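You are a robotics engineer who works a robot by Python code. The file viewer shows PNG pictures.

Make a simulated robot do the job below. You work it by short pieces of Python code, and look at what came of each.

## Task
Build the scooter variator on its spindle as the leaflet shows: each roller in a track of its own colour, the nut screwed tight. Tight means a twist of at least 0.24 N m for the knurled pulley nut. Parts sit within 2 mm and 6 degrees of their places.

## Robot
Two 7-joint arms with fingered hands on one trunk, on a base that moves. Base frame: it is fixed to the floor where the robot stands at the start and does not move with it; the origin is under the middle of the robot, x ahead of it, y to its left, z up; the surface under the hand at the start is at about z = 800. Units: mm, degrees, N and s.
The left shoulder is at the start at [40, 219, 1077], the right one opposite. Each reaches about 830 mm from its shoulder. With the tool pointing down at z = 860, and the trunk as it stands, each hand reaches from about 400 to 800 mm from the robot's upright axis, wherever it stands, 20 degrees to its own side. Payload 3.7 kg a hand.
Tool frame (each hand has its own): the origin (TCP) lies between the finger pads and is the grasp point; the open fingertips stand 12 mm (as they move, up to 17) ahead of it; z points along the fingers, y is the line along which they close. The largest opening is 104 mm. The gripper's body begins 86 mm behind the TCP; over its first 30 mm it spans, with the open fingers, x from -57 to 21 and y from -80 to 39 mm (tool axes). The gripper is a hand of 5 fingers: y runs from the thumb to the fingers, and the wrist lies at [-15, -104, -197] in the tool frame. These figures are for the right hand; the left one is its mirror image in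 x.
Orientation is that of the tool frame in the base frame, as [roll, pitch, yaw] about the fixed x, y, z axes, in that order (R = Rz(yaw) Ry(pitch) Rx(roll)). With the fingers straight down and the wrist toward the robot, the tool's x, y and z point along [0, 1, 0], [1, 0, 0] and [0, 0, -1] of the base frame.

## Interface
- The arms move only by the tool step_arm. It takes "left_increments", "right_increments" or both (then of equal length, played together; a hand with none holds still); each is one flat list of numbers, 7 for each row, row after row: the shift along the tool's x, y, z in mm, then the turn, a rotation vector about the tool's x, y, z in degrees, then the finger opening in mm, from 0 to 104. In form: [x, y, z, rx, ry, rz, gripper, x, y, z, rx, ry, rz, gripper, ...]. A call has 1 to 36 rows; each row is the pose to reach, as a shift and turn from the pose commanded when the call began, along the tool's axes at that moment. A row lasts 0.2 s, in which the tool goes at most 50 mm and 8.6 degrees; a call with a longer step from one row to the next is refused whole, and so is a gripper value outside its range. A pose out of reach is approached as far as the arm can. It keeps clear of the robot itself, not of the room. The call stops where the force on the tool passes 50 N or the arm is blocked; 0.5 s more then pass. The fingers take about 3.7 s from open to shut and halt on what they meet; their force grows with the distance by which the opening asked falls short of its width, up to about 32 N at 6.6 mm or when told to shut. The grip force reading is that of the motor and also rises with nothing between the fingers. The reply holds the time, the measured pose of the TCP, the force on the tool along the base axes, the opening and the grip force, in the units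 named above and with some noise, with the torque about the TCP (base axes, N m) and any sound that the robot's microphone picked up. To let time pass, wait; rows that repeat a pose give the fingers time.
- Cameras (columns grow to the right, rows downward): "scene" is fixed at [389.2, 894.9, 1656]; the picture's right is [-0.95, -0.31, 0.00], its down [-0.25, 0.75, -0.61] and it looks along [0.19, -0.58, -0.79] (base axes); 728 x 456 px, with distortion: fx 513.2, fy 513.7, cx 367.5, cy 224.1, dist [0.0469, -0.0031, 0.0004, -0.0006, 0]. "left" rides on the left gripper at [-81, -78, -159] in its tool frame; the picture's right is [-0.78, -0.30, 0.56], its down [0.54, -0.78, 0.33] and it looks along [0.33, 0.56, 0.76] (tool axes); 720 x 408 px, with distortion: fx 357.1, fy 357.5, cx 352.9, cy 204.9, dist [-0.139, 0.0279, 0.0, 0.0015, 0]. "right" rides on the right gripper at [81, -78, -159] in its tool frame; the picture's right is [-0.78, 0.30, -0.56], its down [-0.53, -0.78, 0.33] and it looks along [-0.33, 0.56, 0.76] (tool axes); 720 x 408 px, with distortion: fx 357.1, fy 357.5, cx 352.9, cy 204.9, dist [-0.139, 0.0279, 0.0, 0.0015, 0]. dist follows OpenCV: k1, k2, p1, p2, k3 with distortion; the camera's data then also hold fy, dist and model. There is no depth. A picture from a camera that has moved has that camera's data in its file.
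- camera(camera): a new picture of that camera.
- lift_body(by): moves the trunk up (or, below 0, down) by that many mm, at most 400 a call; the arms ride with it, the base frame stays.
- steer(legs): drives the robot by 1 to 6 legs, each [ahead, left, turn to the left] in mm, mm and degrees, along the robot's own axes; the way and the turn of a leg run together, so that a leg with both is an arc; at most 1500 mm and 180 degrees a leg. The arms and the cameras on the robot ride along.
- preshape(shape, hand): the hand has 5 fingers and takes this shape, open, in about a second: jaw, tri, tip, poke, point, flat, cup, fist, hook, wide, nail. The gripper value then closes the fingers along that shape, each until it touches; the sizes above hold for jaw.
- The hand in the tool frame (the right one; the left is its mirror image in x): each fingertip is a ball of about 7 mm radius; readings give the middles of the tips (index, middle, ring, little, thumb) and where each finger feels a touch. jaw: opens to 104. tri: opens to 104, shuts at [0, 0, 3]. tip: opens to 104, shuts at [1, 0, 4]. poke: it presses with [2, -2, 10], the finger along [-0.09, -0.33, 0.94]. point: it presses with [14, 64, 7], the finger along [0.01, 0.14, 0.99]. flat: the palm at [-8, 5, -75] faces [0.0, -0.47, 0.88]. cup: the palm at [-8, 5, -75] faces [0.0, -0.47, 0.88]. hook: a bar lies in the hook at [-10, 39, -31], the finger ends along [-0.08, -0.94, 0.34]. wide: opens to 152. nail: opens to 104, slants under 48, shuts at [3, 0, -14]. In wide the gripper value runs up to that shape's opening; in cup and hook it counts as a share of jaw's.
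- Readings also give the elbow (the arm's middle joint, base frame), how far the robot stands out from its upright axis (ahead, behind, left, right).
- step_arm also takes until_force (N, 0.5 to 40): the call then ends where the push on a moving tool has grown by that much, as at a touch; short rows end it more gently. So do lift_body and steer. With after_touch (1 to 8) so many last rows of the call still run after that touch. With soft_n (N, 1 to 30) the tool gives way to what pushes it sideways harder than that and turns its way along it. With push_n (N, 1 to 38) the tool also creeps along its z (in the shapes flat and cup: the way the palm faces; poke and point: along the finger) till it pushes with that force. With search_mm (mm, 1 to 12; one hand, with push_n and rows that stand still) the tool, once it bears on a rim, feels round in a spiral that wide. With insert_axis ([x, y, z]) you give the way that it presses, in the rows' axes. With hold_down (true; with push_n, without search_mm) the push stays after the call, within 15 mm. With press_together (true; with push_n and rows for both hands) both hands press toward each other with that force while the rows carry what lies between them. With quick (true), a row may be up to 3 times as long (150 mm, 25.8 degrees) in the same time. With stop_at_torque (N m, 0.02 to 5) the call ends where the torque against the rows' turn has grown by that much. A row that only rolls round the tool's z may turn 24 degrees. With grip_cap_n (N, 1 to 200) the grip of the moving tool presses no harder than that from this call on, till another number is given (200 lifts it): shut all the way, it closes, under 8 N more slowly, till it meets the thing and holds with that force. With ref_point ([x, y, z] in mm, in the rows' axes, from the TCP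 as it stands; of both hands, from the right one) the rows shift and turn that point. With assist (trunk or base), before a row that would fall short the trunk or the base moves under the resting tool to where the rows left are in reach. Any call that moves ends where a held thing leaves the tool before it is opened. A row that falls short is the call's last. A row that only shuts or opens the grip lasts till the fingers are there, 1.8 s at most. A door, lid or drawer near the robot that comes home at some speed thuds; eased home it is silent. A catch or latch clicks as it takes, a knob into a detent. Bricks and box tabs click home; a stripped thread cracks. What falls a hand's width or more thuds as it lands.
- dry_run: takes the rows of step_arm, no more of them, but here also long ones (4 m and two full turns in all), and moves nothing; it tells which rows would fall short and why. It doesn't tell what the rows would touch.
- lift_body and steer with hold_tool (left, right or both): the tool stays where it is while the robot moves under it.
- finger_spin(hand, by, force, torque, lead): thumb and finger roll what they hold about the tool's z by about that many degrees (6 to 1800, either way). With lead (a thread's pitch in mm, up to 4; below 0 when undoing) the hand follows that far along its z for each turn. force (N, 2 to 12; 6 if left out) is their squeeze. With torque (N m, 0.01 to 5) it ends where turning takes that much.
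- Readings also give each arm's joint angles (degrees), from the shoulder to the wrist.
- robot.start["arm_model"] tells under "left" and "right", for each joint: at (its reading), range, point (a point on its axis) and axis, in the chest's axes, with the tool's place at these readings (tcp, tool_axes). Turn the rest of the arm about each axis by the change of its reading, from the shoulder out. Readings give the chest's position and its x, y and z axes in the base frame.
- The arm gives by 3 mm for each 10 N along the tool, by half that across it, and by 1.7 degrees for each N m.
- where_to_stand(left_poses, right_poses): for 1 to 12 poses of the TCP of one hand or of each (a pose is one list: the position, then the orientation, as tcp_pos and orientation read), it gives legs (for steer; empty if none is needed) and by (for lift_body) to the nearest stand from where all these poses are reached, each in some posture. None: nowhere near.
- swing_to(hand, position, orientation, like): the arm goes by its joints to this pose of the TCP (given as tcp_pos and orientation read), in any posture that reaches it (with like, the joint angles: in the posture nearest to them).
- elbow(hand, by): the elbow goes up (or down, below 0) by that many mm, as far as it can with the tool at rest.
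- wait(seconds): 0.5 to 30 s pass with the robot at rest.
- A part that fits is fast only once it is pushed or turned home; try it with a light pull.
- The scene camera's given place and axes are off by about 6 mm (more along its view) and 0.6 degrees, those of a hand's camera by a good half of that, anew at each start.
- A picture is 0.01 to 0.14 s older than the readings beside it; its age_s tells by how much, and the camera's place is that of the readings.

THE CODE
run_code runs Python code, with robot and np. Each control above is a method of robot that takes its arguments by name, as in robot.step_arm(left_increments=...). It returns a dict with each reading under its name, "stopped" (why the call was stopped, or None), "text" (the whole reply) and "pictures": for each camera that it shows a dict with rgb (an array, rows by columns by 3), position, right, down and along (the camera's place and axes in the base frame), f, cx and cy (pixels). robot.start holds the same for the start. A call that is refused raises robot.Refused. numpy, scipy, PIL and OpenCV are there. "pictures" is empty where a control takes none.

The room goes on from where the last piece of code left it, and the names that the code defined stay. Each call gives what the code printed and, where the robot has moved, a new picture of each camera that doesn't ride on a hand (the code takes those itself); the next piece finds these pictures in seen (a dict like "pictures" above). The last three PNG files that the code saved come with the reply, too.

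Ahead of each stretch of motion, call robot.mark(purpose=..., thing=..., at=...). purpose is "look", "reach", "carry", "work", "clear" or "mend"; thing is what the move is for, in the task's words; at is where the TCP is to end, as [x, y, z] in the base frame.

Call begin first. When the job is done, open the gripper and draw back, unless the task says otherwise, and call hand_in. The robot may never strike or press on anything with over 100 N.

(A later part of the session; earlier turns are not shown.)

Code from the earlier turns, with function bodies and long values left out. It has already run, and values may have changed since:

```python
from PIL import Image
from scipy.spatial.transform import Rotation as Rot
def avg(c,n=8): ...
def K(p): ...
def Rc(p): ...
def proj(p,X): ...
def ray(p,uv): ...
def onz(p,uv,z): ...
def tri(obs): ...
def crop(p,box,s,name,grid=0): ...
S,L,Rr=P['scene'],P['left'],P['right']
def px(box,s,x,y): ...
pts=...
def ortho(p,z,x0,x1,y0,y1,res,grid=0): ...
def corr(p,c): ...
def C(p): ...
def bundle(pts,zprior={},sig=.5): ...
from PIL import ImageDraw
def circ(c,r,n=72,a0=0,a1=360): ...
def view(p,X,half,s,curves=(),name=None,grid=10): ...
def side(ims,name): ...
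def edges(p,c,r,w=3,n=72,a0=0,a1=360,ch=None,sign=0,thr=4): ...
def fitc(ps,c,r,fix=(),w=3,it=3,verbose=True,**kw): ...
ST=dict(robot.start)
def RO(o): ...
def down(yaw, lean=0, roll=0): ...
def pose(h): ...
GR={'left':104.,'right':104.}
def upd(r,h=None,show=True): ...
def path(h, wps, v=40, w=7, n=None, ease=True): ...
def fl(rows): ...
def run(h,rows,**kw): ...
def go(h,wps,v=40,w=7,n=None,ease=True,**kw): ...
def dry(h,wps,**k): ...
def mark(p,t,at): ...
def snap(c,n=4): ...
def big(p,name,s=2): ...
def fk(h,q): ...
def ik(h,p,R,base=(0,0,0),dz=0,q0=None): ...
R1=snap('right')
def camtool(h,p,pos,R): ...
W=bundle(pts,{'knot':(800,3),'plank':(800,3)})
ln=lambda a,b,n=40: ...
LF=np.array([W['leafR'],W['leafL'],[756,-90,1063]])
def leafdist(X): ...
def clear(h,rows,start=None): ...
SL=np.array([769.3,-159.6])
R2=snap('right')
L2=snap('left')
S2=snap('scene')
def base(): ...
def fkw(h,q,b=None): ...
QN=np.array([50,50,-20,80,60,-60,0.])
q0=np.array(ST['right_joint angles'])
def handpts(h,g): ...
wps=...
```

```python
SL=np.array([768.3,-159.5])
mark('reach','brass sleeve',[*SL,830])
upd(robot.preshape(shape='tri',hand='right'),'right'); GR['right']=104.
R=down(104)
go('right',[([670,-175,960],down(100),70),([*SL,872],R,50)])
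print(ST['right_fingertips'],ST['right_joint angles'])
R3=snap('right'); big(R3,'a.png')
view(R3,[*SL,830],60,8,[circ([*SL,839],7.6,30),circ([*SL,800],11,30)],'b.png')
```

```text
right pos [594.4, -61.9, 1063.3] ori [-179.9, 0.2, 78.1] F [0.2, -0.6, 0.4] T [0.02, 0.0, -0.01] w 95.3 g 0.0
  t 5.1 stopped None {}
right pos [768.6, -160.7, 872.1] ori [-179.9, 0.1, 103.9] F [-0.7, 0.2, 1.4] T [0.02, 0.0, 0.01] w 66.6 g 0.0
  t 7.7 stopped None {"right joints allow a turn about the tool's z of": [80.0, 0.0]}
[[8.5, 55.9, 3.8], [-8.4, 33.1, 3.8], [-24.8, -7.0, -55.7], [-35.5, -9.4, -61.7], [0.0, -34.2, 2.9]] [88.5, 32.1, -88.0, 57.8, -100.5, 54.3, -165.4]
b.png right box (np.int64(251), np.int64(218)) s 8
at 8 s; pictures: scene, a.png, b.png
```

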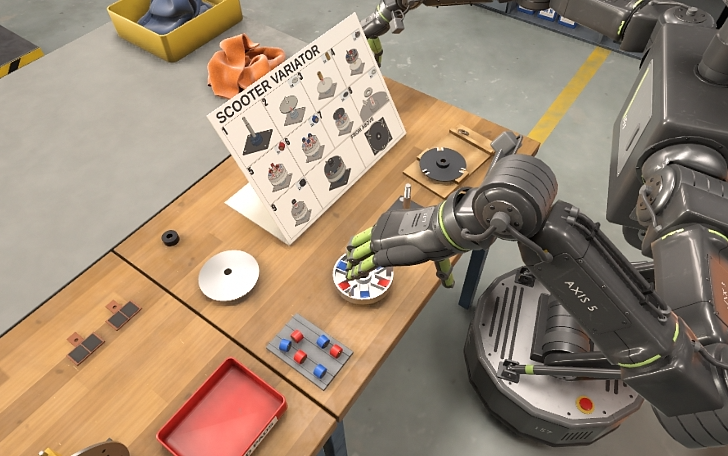

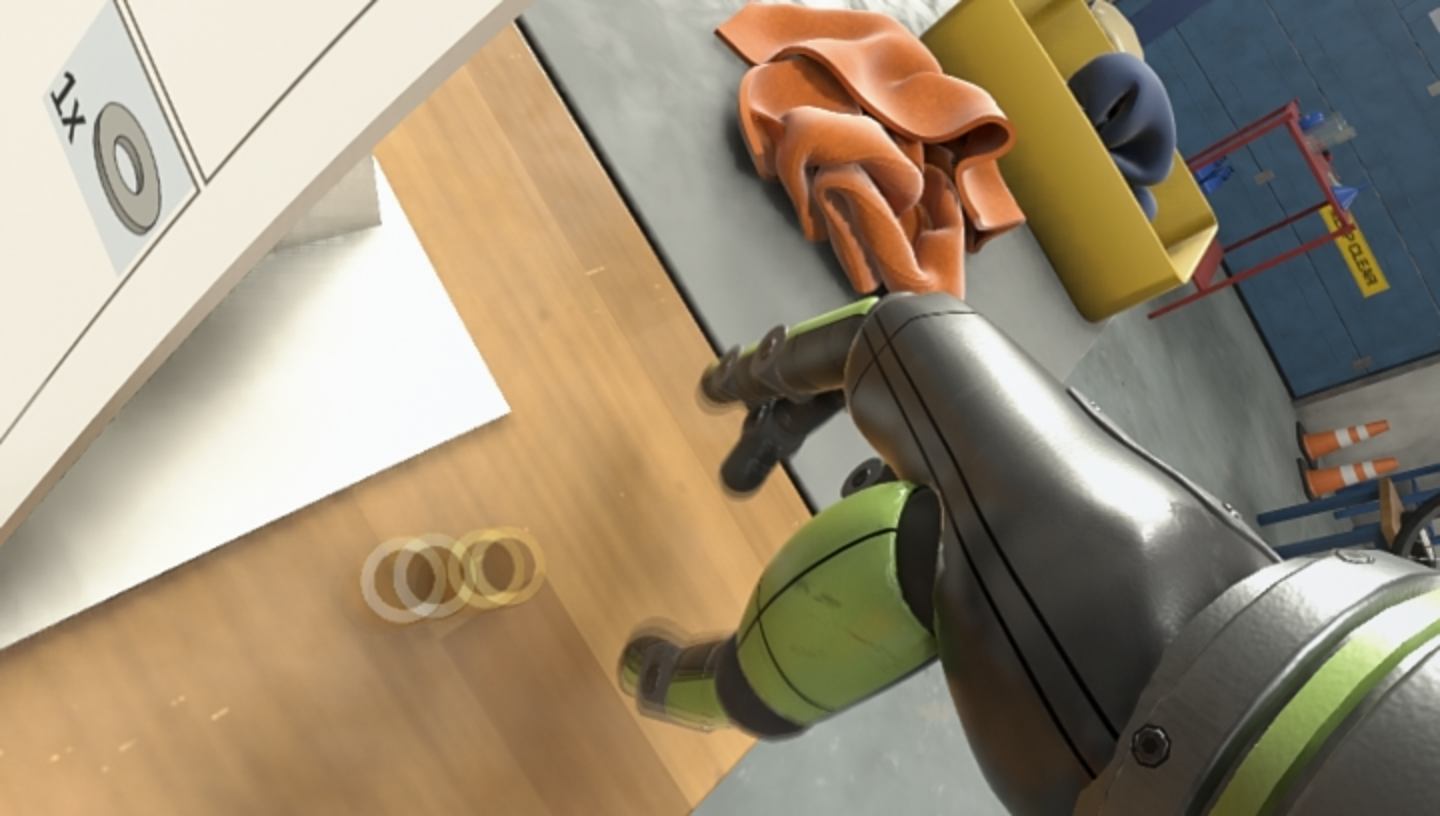

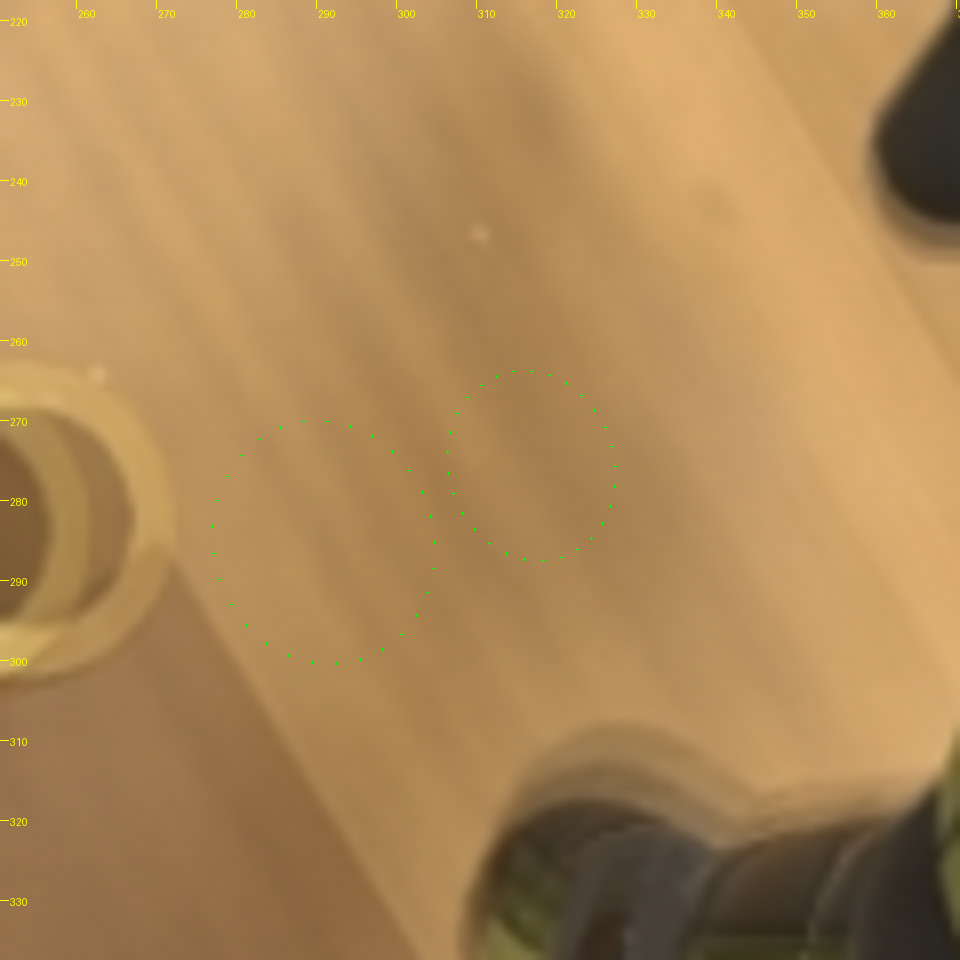

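```python
R4=snap('right',1); big(R4,'a.png')
print(R4['position'],R3['position'])
print(ST['text'])
S4=snap('scene',1); crop(S4,(300,0,560,160),5,'b.png')
```

```text
[ 670.7 -100.5 1031.4] [ 670.7   -101.    1031.575]
clock: 7.7
left_tcp_pos: [469.1, 524.5, 1089.1]
left_orientation: [-179.9, 0.2, 90.0]
left_ft_force: [0.1, 0.0, 0.0]
left_ft_torque: [0.01, -0.02, 0.02]
left_width: 103.5
left_grasp_force: 0.1
left_shape: jaw
left_fingertips: [[-5.7, 58.3, 3.2], [10.1, 59.7, 3.7], [28.9, 60.0, 0.0], [43.1, 57.2, -19.0], [0.2, -59.4, 1.7]]
left_joint angles: [11.7, 96.5, 23.9, 102.1, 95.5, -87.2, 14.7]
left_elbow: [125.5, 593.8, 1123.9]
right_tcp_pos: [768.6, -160.7, 872.1]
right_orientation: [-179.9, 0.1, 103.9]
right_ft_force: [-0.7, 0.2, 1.4]
right_ft_torque: [0.02, 0.0, 0.01]
right_width: 66.6
right_grasp_force: 0.0
right_shape: tri
right_fingertips: [[8.5, 55.9, 3.8], [-8.4, 33.1, 3.8], [-24.8, -7.0, -55.7], [-35.5, -9.4, -61.7], [0.0, -34.2, 2.9]]
right_joint angles: [88.5, 32.1, -88.0, 57.8, -100.5, 54.3, -165.4]
right_elbow: [395.8, -310.4, 1072.2]
right joints allow a turn about the tool's z of: [80.0, 0.0]
trunk travel left (down, up): [-314.0, 157.0]
robot x, y, heading: [73.8, 60.6, -0.1]
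stands out: [759.0, 392.0, 596.0, 433.0]
chest position: [77.8, 62.0, 1077.9]
chest axes: [[1.0, -0.0001, -0.0016], [0.0001, 1.0, -0.0013], [0.0016, 0.0013, 1.0]]
at 8 s; pictures: a.png, b.png
```

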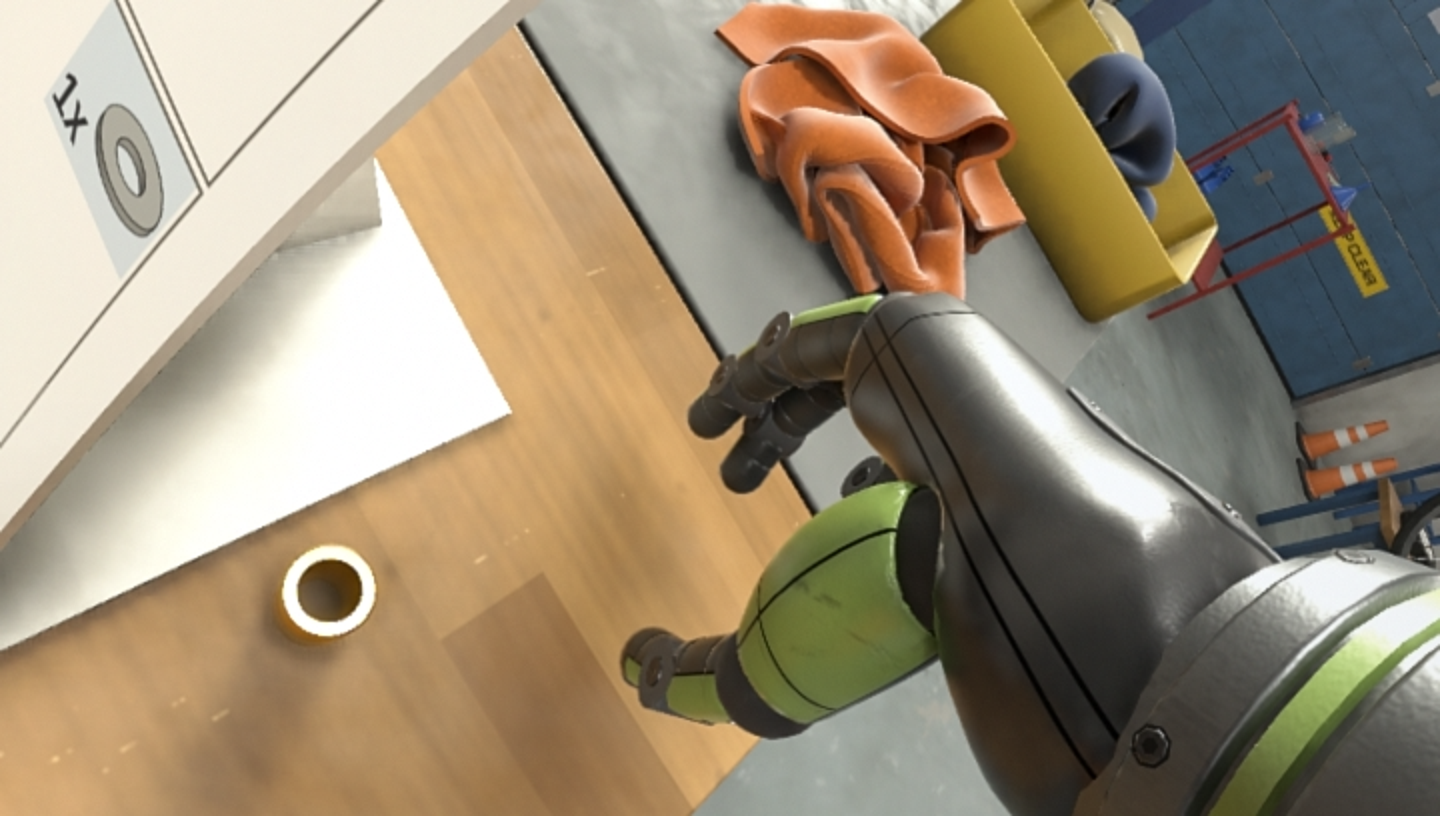

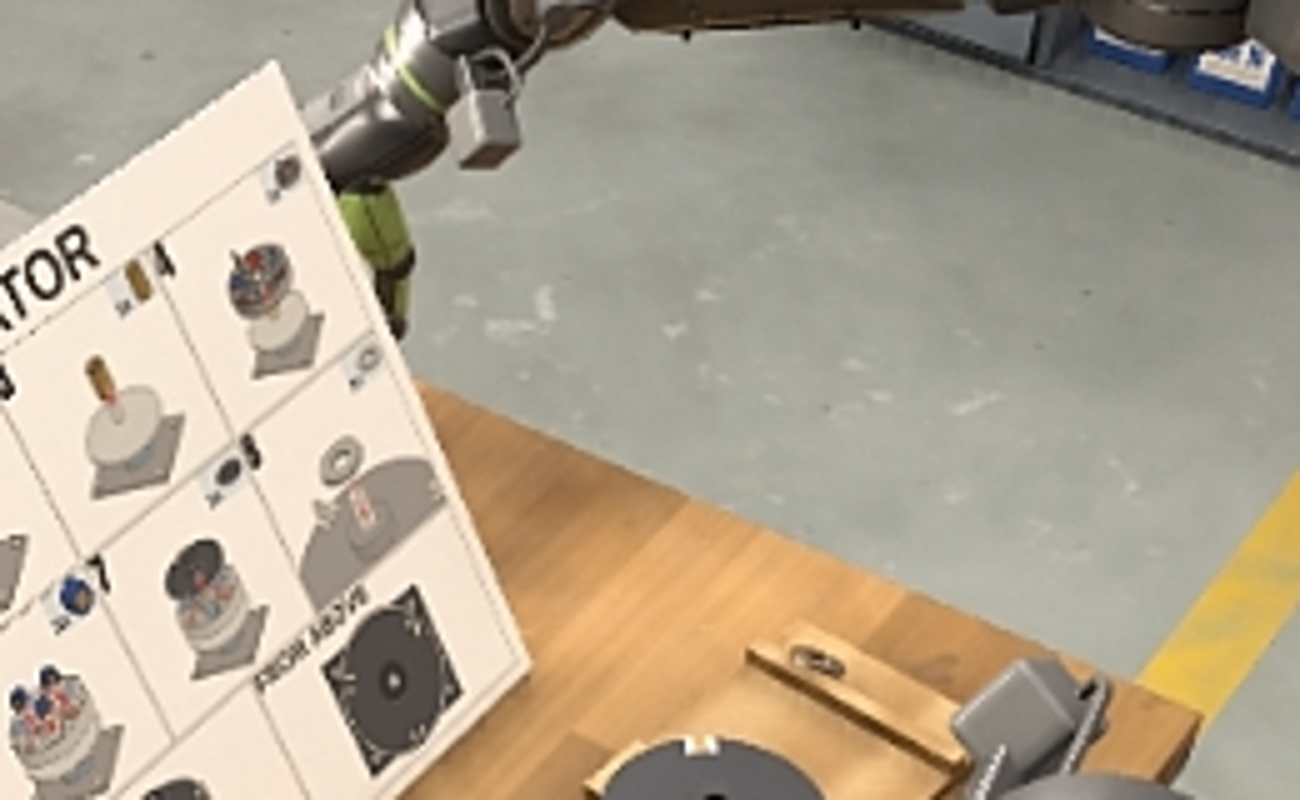

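```python
import time
ims=[]
for i in range(3):
    p=snap('right',1); c=fitc([p],onz(C(p),[(164.5,295)],839),7.6,fix='z',sign=1,w=5); ims.append(view(p,c[:3],40,7,[circ([*c[:2],839],11,30),circ([*c[:2],800],11,30)])); time.sleep(.3)
side(ims,'a.png'); R4=p
print(onz(C(R4),[(255.5,206)],802), onz(C(R1),[(263,119.5)],802))
print(onz(C(R4),[(271.5,286)],800), onz(C(R1),[(285.2,152.6)],800))
print(onz(C(R3),[(252.5,283),(241,285),(218,287),(202,290)],839))
```

```text
[700.78 -98.95 839.     7.94] n [72] mad 0.05
None right box (np.int64(125), np.int64(255)) s 7
[700.78 -98.94 839.     7.91] n [72] mad 0.05
None right box (np.int64(125), np.int64(255)) s 7
[700.78 -98.94 839.     7.96] n [72] mad 0.05
None right box (np.int64(125), np.int64(255)) s 7
[ 793.80308368 -101.35614947  802.        ] [ 792.82315299 -101.74638235  802.        ]
[ 757.92073992 -147.96597484  800.        ] [ 756.89504409 -148.45164244  800.        ]
[[ 736.64733641 -130.48682677  839.        ]
 [ 731.30865882 -126.1626387   839.        ]
 [ 721.91287178 -117.21506032  839.        ]
 [ 715.0276327  -111.86940836  839.        ]]
at 8 s; pictures: a.png
```

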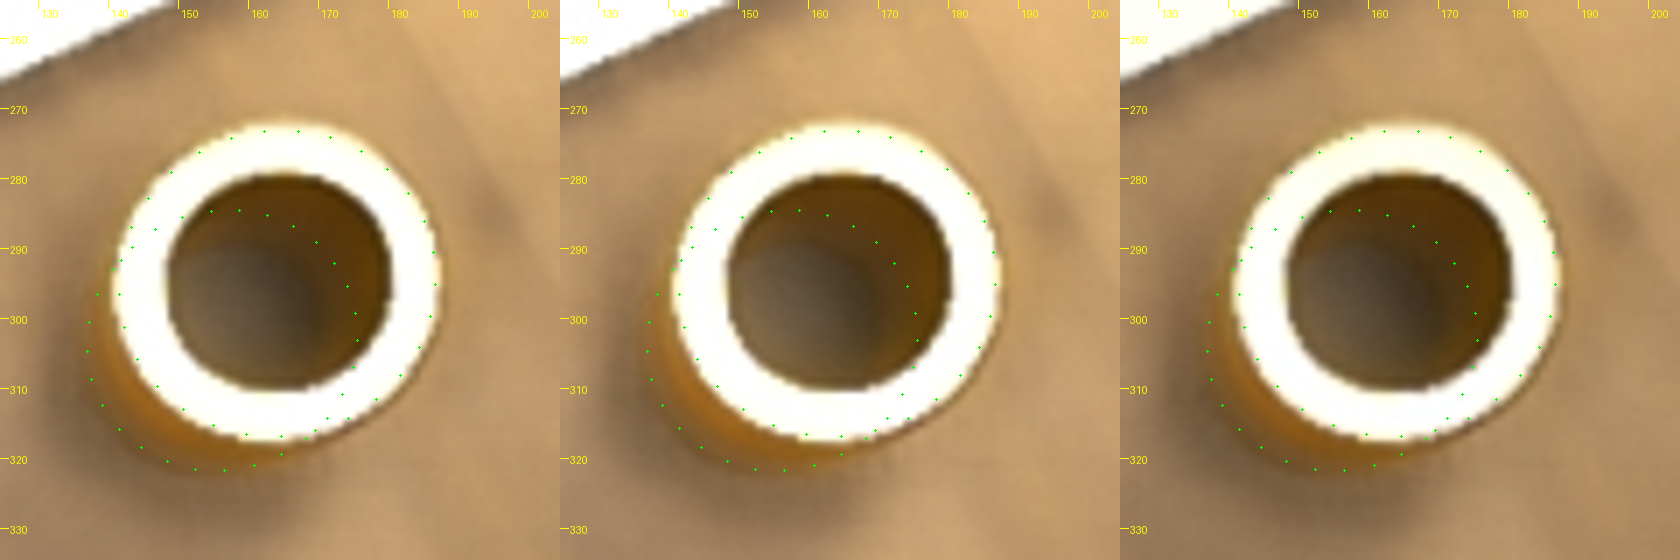

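```python
T,e=tri([(C(S),px((200,0),5,773,60)),(C(Rr),px((150,0),4,1407,442)),(C(R2),px((0,0),2,805,179))]); print(T,e)
LF[2]=T
edge=ln(W['leafR'],T,60)
im=Image.fromarray(R4['rgb']).resize((1440,816)); d=ImageDraw.Draw(im)
for x,y in (proj(C(R4),edge[:50])+.5)*2: d.ellipse([x-2,y-2,x+2,y+2],fill=(0,255,0))
im.save('a.png')
SL=np.array([700.7,-98.9])
for yaw,roll in ((104,0),(104,6),(115,6)):
    print(yaw,roll); print(down(yaw,0,roll).inv().apply(edge[14:44:3]-np.r_[SL,831]).round(0).T)
R=down(108,0,6); ex=down(108).apply([1,0,0]); ey=down(108).apply([0,1,0])
G=np.r_[SL,833]
wps=[(G-42*ex+[0,0,3],R,46),(G,R,46)]
dry('right',wps,v=25)
```

```text
[ 754.78737765  -90.73844047 1064.35142671] [array([-0. ,  0.6]), array([ 1.1, -0.2]), array([-0.2,  0.1])]
104 0
[[  59.   55.   51.   46.   42.   38.   33.   29.   25.   21.]
 [ -43.  -36.  -30.  -23.  -17.  -10.   -4.    3.    9.   16.]
 [ -34.  -47.  -61.  -74.  -87. -101. -114. -127. -140. -154.]]
104 6
[[  62.   59.   57.   54.   51.   48.   45.   42.   39.   36.]
 [ -43.  -36.  -30.  -23.  -17.  -10.   -4.    3.    9.   16.]
 [ -28.  -42.  -55.  -69.  -82.  -96. -110. -123. -137. -151.]]
115 6
[[  69.   65.   61.   57.   53.   49.   45.   41.   37.   33.]
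 [ -31.  -25.  -19.  -14.   -8.   -3.    3.    8.   14.   19.]
 [ -27.  -41.  -55.  -68.  -82.  -96. -110. -124. -137. -151.]]
6 rows: every row is in reach
right fingertips at the last pose, as now bent (base frame): [[736.0, -77.0, 830.0], [734.0, -96.0, 828.0], [703.0, -129.0, 885.0], [706.0, -140.0, 891.0], [669.0, -107.0, 830.0]]
at 8 s; pictures: scene, a.png
```

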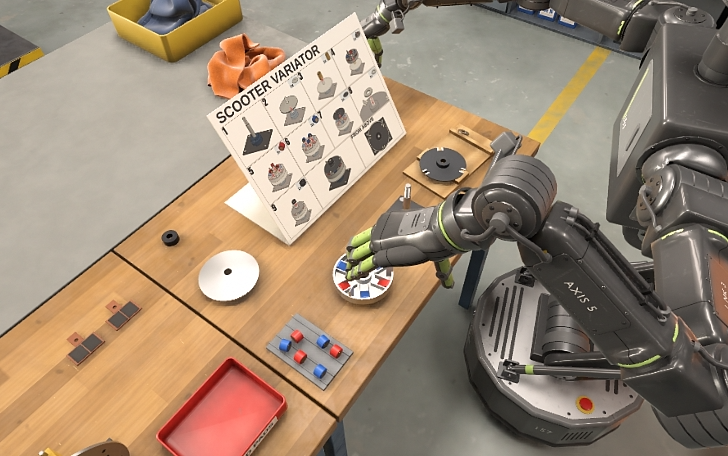

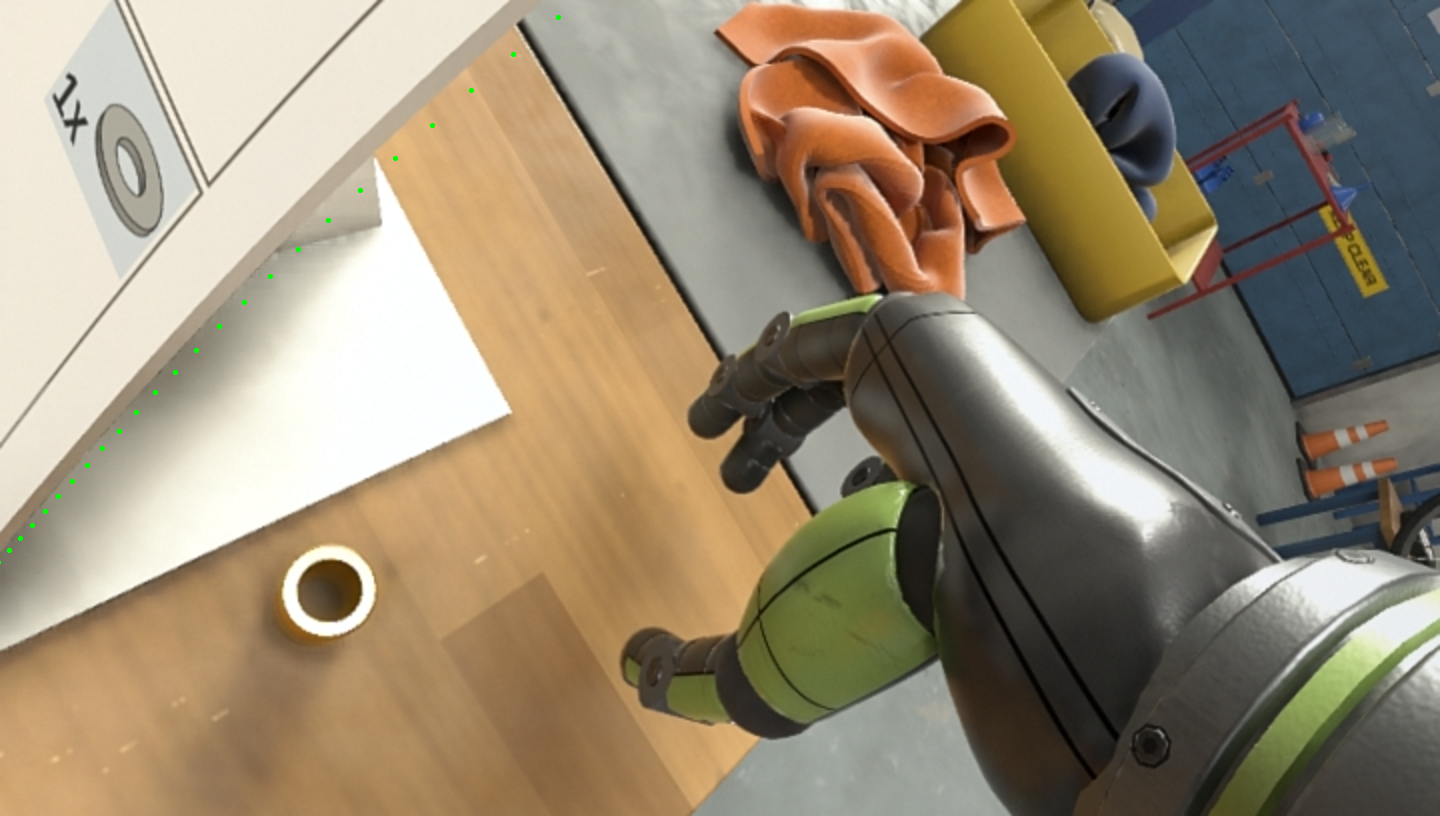

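```python
R=down(106,0,2); ex=down(106).apply([1,0,0])
G=np.r_[SL,833]
mark('reach','brass sleeve',G)
go('right',[(G-42*ex+[0,0,3],R,44),(G,R,44)],v=22)
print(ST['right_fingertips'])
R5=snap('right',1)
def tips(h):
    p,R=pose(h); return p+R.apply(ST[h+'_fingertips'])
def balls(pic,X,r=7):
    out=[]
    for x in X:
        d=x-C(pic)['position']; d/=np.linalg.norm(d); a=np.cross(d,[0,0,1]); a/=np.linalg.norm(a); b=np.cross(d,a); t=np.linspace(0,6.28,24)[:,None]
        out.append(x+r*(a*np.cos(t)+b*np.sin(t)))
    return out
view(R5,G,100,5,[circ([*SL,839],7.8,30),circ([*SL,800],11,30)]+balls(R5,tips('right')[[0,1,4]]),'a.png')
```

```text
right pos [700.0, -97.9, 832.0] ori [179.7, -2.0, 106.0] F [0.2, -0.2, -0.1] T [0.02, 0.01, 0.0] w 43.5 g 0.0
  t 10.1 stopped None {"right joints allow a turn about the tool's z of": [110.0, -10.0]}
[[8.5, 30.3, 3.8], [-9.3, 28.8, 4.3], [-25.6, -6.5, -54.9], [-35.7, -7.0, -62.4], [0.4, -30.6, 2.9]]
a.png right box (np.int64(250), np.int64(170)) s 5
at 10 s; pictures: scene, a.png
```

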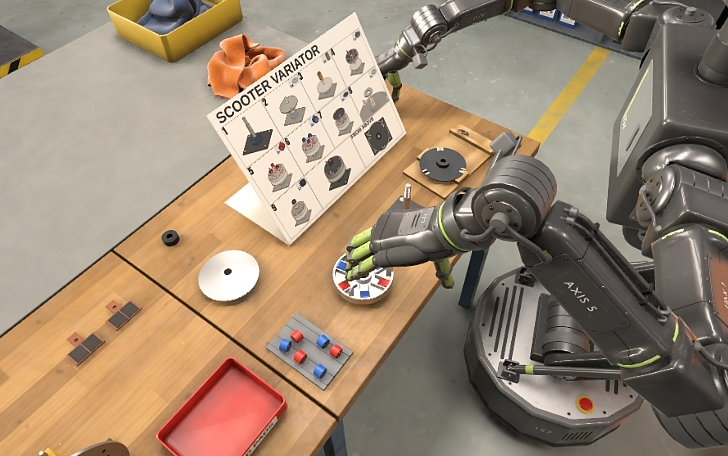

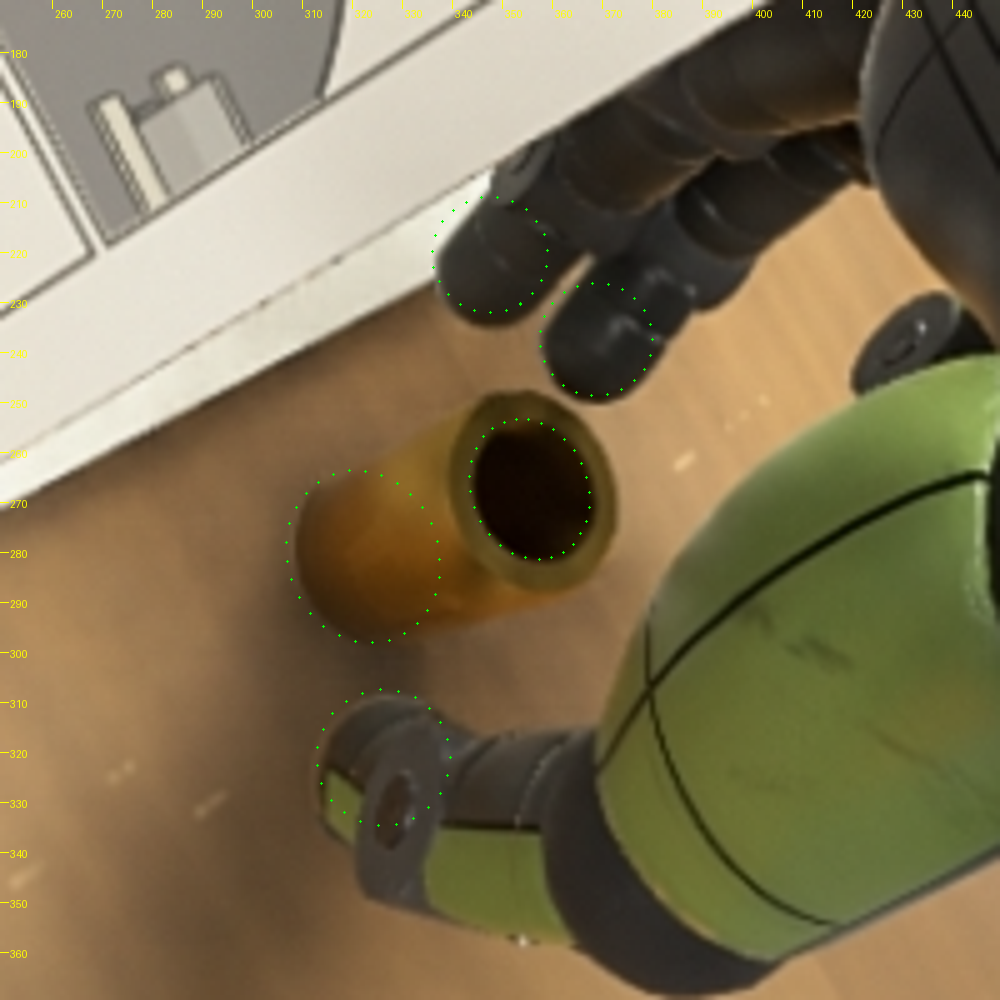

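```python
def grip(h,g,n=1,**kw): return run(h,[[0,0,0,0,0,0,g]]*n,**kw)
r=grip('right',0,1,grip_cap_n=14)
print(ST['right_fingertips'])
R6=snap('right',1)
view(R6,G,100,5,[circ([*SL,839],7.8,30),circ([*SL,800],11,30)]+balls(R6,tips('right')[[0,1,4]]),'a.png')
```

```text
right pos [700.0, -98.0, 831.9] ori [179.8, -2.0, 106.0] F [-0.6, -0.2, -0.2] T [0.02, 0.03, 0.0] w 17.5 g 10.3
  t 12.4 stopped None {'left_mean force': [0.11, 0.02, 0.01], 'right_mean force': [-0.04, -0.12, 0.13], 'right_touch': [[5.4, 8.3, 2.8], [-6.4, 10.1, 4.2], None, None, [0.3, -11.8, 2.3]], "right joints allow a turn about the tool's z of": [110.0, -10.0]}
[[8.8, 12.1, 3.1], [-8.8, 14.4, 3.5], [-24.7, -7.5, -59.5], [-35.9, -8.5, -66.5], [-0.3, -17.8, 2.7]]
a.png right box (np.int64(250), np.int64(169)) s 5
at 12 s; pictures: scene, a.png
```

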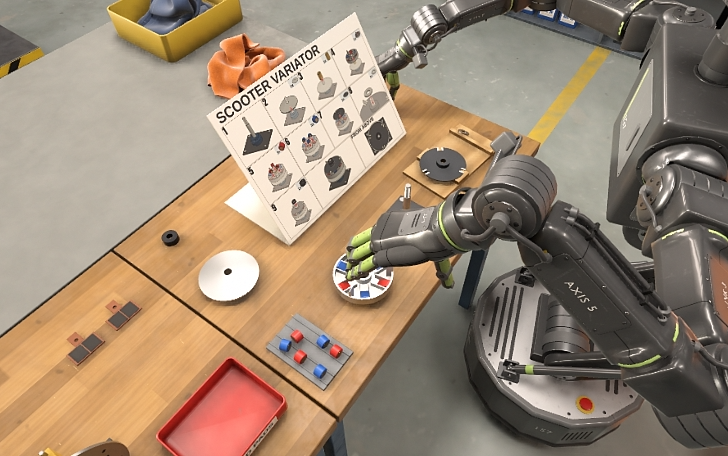

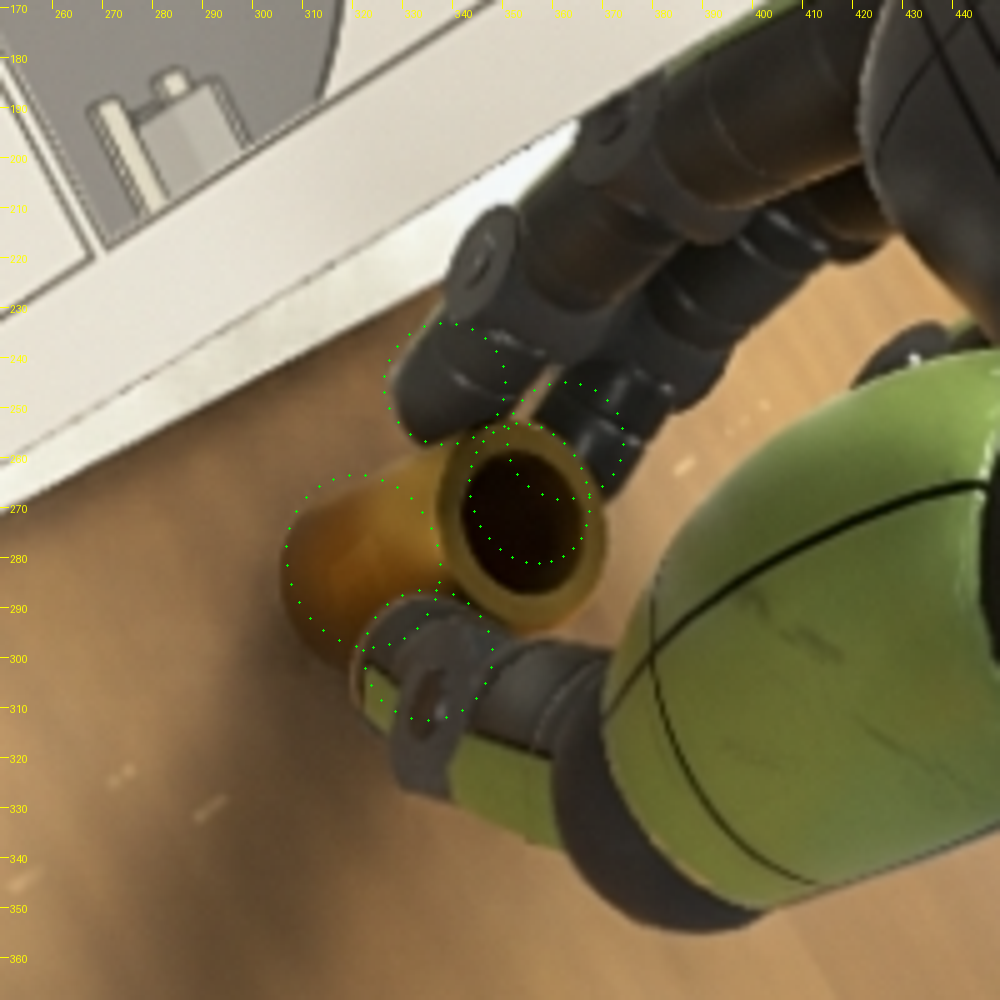

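```python
wps=[([692,-122,855],None,None),([570,-115,955],down(112,0,2),None),([455,-6,1050],down(119,0,2),None)]
rows=path('right',wps,v=36); print(clear('right',rows)); t=robot.dry_run(right_increments=fl(rows))['text']; print(t)
for nm,h,p,R in [('face','left',[825,466,797],down(70)),('spL','left',[537,228,840],down(45)),('spLhi','left',[537,228,940],down(45)),('spL90','left',[537,228,890],down(90)),('spL-30','left',[537,228,890],down(-30)),('spL120','left',[537,228,890],down(120)),('roller','left',[562,553,818],down(71))]:
    print('  ',nm,*ik(h,p,R,(98,206,-17)))
if t.startswith('every'):
    mark('carry','brass sleeve',[440,30,1050])
    run('right',rows)
    mark('reach','fixed face',[825,466,797])
    upd(robot.steer(legs=[[4,146,-17]])); print(ST['robot x, y, heading'])
    R7=snap('right'); L7=snap('left'); S7=snap('scene'); big(R7,'a.png'); big(L7,'b.png')
```

```text
[ 28.  24.  20.  38.  68. 101. 129. 151. 171. 194. 216. 227.]
every row is in reach
right fingertips at the last pose, as now bent (base frame): [[462.0, 8.0, 1049.0], [472.0, -7.0, 1047.0], [463.0, -33.0, 1110.0], [468.0, -43.0, 1117.0], [440.0, -15.0, 1048.0]]
   face [ 50.  44. -22.  59.  53. -67. -11.] 0.0 [445. 550. 941.]
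   spL [ 42.  49. -42. 131.  50. -83.  33.] 0.0 [415. 577. 924.]
   spLhi [ 78.  57. -63. 130.  71. -80.  43.] 0.0 [ 452.  591. 1048.]
   spL90 [ 96.  44. -95. 133.  57. -96. 104.] 0.0 [ 488.  531. 1103.]
   spL-30 [ 67.  48. -57. 102. 108. -85. -51.] 0.0 [ 466.  556. 1000.]
   spL120 [ 115.   29. -115.  124.   77.  -96.  138.] 0.0 [ 490.  458. 1192.]
   roller [-26.  51.  43. 120.  64. -78.  -1.] 0.0 [206. 666. 901.]
right pos [456.9, -7.2, 1050.7] ori [180.0, -2.1, 119.1] F [0.9, 0.1, -1.1] T [0.0, 0.0, -0.02] w 15.7 g 14.6
  t 15.9 stopped None {'right_touch': [[5.7, 8.2, 3.0], [-7.0, 9.8, 2.6], None, None, [-0.3, -11.7, 2.3]], "right joints allow a turn about the tool's z of": [340.0, -40.0]}
left pos [609.4, 544.2, 1087.2] ori [-179.7, 0.2, 73.7] F [0.9, 0.0, -0.2] T [-0.05, 0.03, -0.03] w 103.5 g 0.1
right pos [448.6, 37.3, 1053.5] ori [-179.7, -1.9, 102.7] F [-0.4, 0.4, -0.5] T [-0.01, 0.0, -0.03] w 15.7 g 14.1
  t 17.2 stopped None {'right_touch': [[5.7, 8.0, 3.9], [-7.4, 10.4, 3.8], None, None, [0.6, -11.6, 2.8]]}
[100.9, 206.3, -16.4]
at 17 s; pictures: scene, a.png, b.png
```

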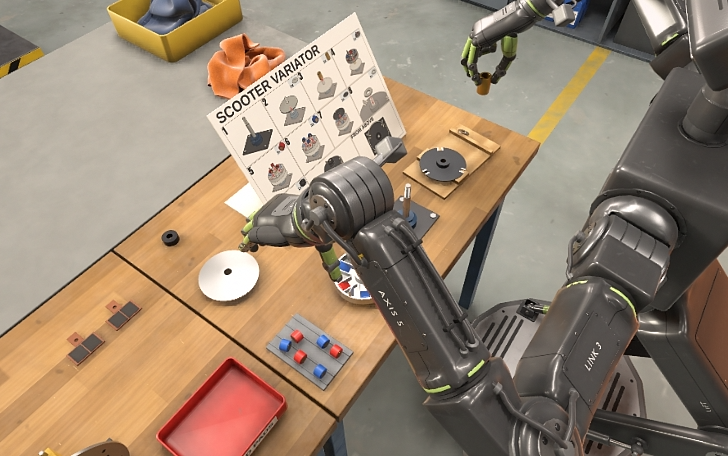

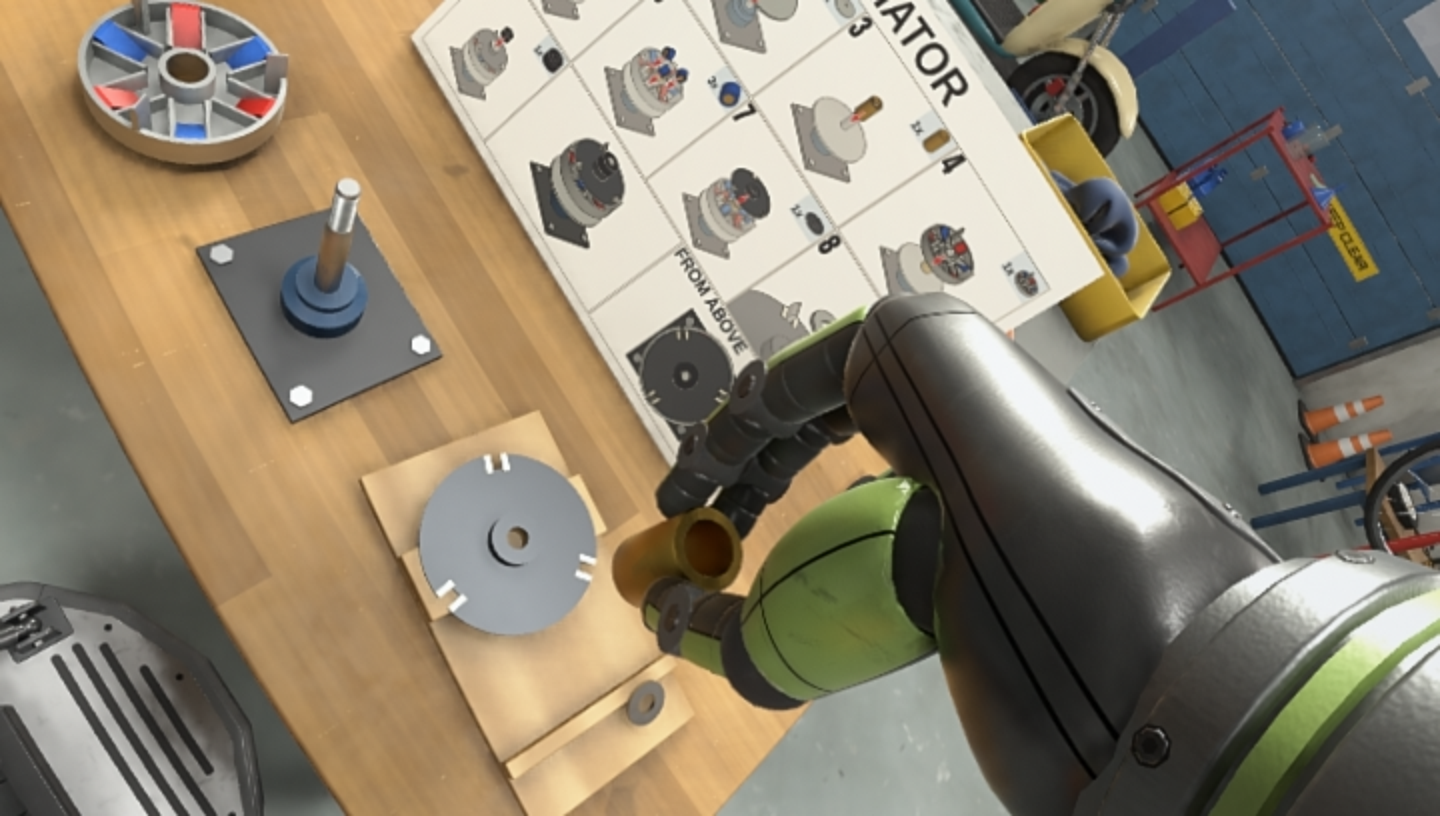

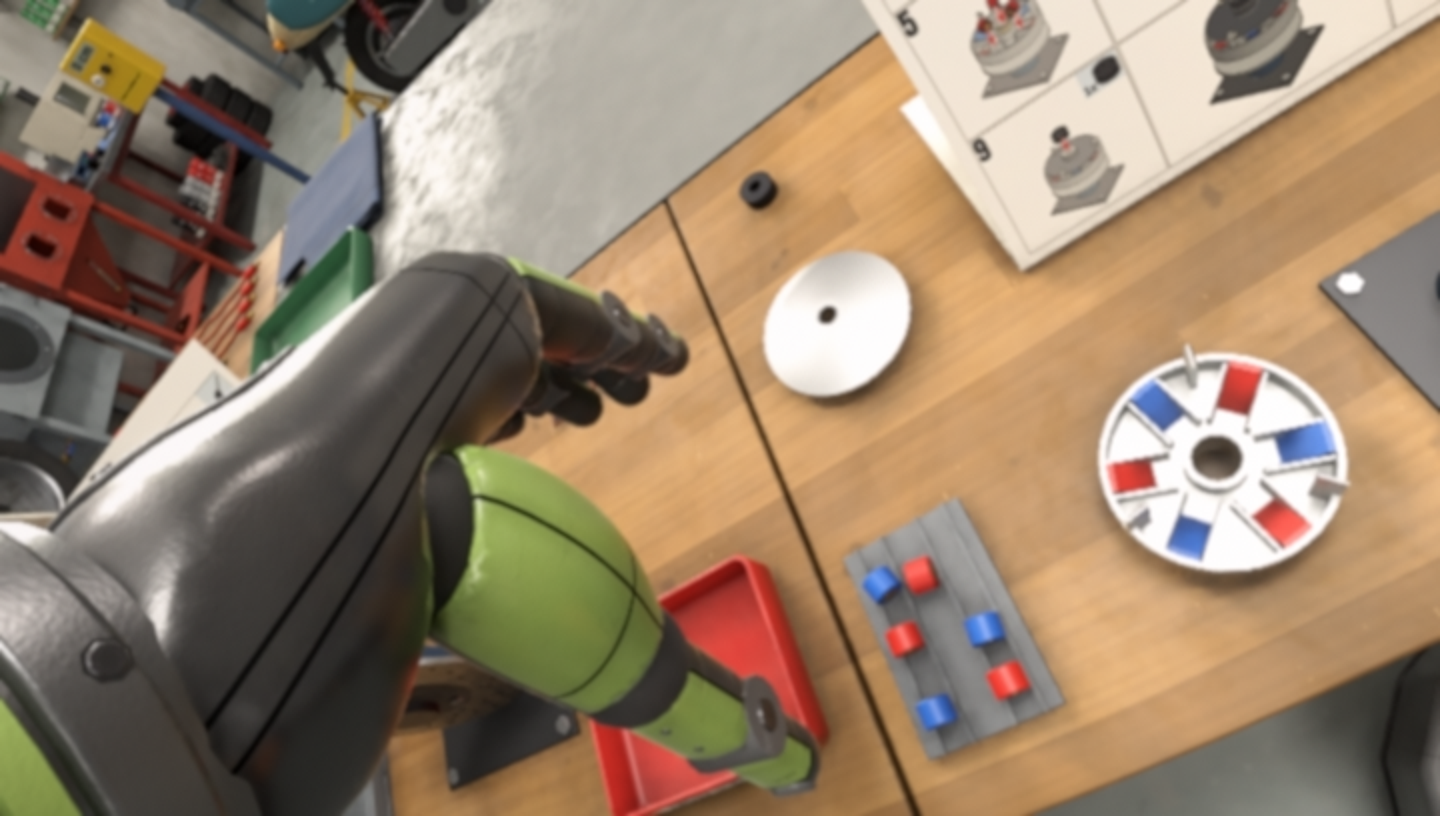

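```python
FE={'hub':(11.8,1),'face':(7.3,1),'ramp':(6.2,1),'b1':(6,-1),'b2':(6,-1),'b3':(6,-1),'b4':(6,-1)}
def addobs(p,names):
    for k in names:
        r,sg=FE[k]
        try:
            c=fitc([p],W[k],r,fix='z',sign=sg,ch=[0,0,1],verbose=False,w=3)
        except Exception as e: print(k,'fail'); continue
        d=c[:2]-W[k][:2]; ok=np.linalg.norm(d)<4 and abs(c[3]-r)<1
        print(p['cam'],k,d.round(1),c[3].round(1),ok)
        if ok: pts[k].append((p,proj(C(p),c[:3])[0]))
addobs(R2,['ramp']); addobs(L2,['hub','face','b1','b2']); addobs(R7,['hub','ramp','b2','b3','b4']); addobs(L7,['hub','face','b1']); addobs(S2,['b3'])
pts['foot']=[(R4,np.array([255.2,205.8])),(R1,np.array([263.3,120.]))]
pts['plank2']=[(R4,np.array([271.5,286])),(R1,np.array([285.2,152.6]))]
pts['leafT']=[(S,px((200,0),5,773,60)),(Rr,px((150,0),4,1407,442)),(R2,px((0,0),2,805,179))]
W=bundle(pts,{'knot':(800,2),'plank':(800,2),'plank2':(800,2)},sig=.35)
view(L7,pose('left')[0],130,4,balls(L7,tips('left')),'a.png')
view(R5,G,100,5,balls(R5,R5['tcp'][0]+R5['tcp'][1].apply([[8.5, 30.3, 3.8], [-9.3, 28.8, 4.3],[0.4, -30.6, 2.9]])),'b.png')
```

```text
right ramp [-1.7  0.1] 6.5 True
left hub [-1.4 -1.4] 11.6 True
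left face [-1.2 -1.3] 6.1 False
left b1 [-0.9 -2.1] 6.1 True
left b2 [-1.4 -1.9] 6.2 True
right hub [1.1 0.6] 12.0 True
right ramp [ 1.1 -0.5] 6.3 True
right b2 [1.2 0.7] 6.1 True
right b3 [ 1.1 -0. ] 6.0 True
right b4 [ 1.4 -0. ] 6.0 True
left hub [-2.4 -0.9] 11.7 True
left face [-1.9 -0.7] 6.4 True
left b1 [-1.6 -1.4] 6.1 True
scene b3 [-1.4  0. ] 5.2 True
scene [ 1.44 -3.23  8.29  0.6  -0.62  0.18] [3.42 4.05 2.99 0.21 0.18 0.14]
left [ 3.21  5.68  5.7  -0.09  0.11  0.07] [1.81 1.77 1.53 0.15 0.17 0.13]
right [-4.65 -0.09 -7.44  0.12  0.55  0.38] [1.39 1.13 1.21 0.08 0.11 0.12]
tip [536.1 230.6 920.7] [1.1 0.9 1.6] [0.3, 0.2, 0.3]
b1 [588.6 265.7 808.2] [0.9 0.9 1.5] [0.0, 0.5, 0.3, 0.9, 0.3]
b2 [514.1 288.5 808.4] [0.9 0.9 1.5] [0.3, 0.5, 0.1, 0.7, 0.2]
b3 [485.4 195.7 807.6] [0.9 0.8 1.6] [0.4, 0.2, 0.2, 0.6]
b4 [559.9 172.5 807.2] [1.  0.8 1.7] [0.1, 0.2, 0.3]
hub [575.3 390.7 829.5] [1.  1.  1.5] [0.0, 0.2, 0.0, 0.6, 0.2, 0.2]
ramp [499.2  52.5 830. ] [0.8 0.7 1.6] [0.4, 0.5, 0.8, 0.8, 0.2]
washer [477.2 -71.6 814.3] [0.9 0.8 1.9] [0.4, 0.2, 0.3]
leafL [745.  358.7 804.1] [1.3 1.1 1.7] [0.3, 0.6, 0.3]
leafR [610.9 -37.4 802.3] [1.1 0.8 1.9] [0.4, 0.4, 0.1]
nut [979.1 419.  818.3] [2.3 1.5 2.4] [0.1, 0.1]
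face [821.6 465.5 827. ] [1.6 1.3 2.1] [0.2, 0.2, 0.1]
knot [683.8 253.3 800.5] [1.2 1.  1.4] [0.4, 0.4, 0.2]
rk1 [582.6  91.5 805.3] [0.9 0.8 1.5] [0.3, 0.1, 0.3, 0.2]
plank [580.8  -4.9 799.1] [1.  0.8 1.5] [0.3, 0.3, 0.3]
rk2 [ 493.9 -108.6  803.7] [0.9 0.9 2.4] [0.3, 0.2]
foot [787.9 -98.6 807.1] [1.9 0.9 3.2] [0.1, 0.2]
plank2 [ 754.5 -144.6  802. ] [1.2 1.  2. ] [0.2, 0.4]
leafT [ 752.7  -86.8 1063.6] [1.7 1.6 1.7] [0.2, 0.3, 0.2]
a.png left box (np.int64(217), np.int64(133)) s 4
b.png right box (np.int64(257), np.int64(169)) s 5
at 17 s; pictures: a.png, b.png
```

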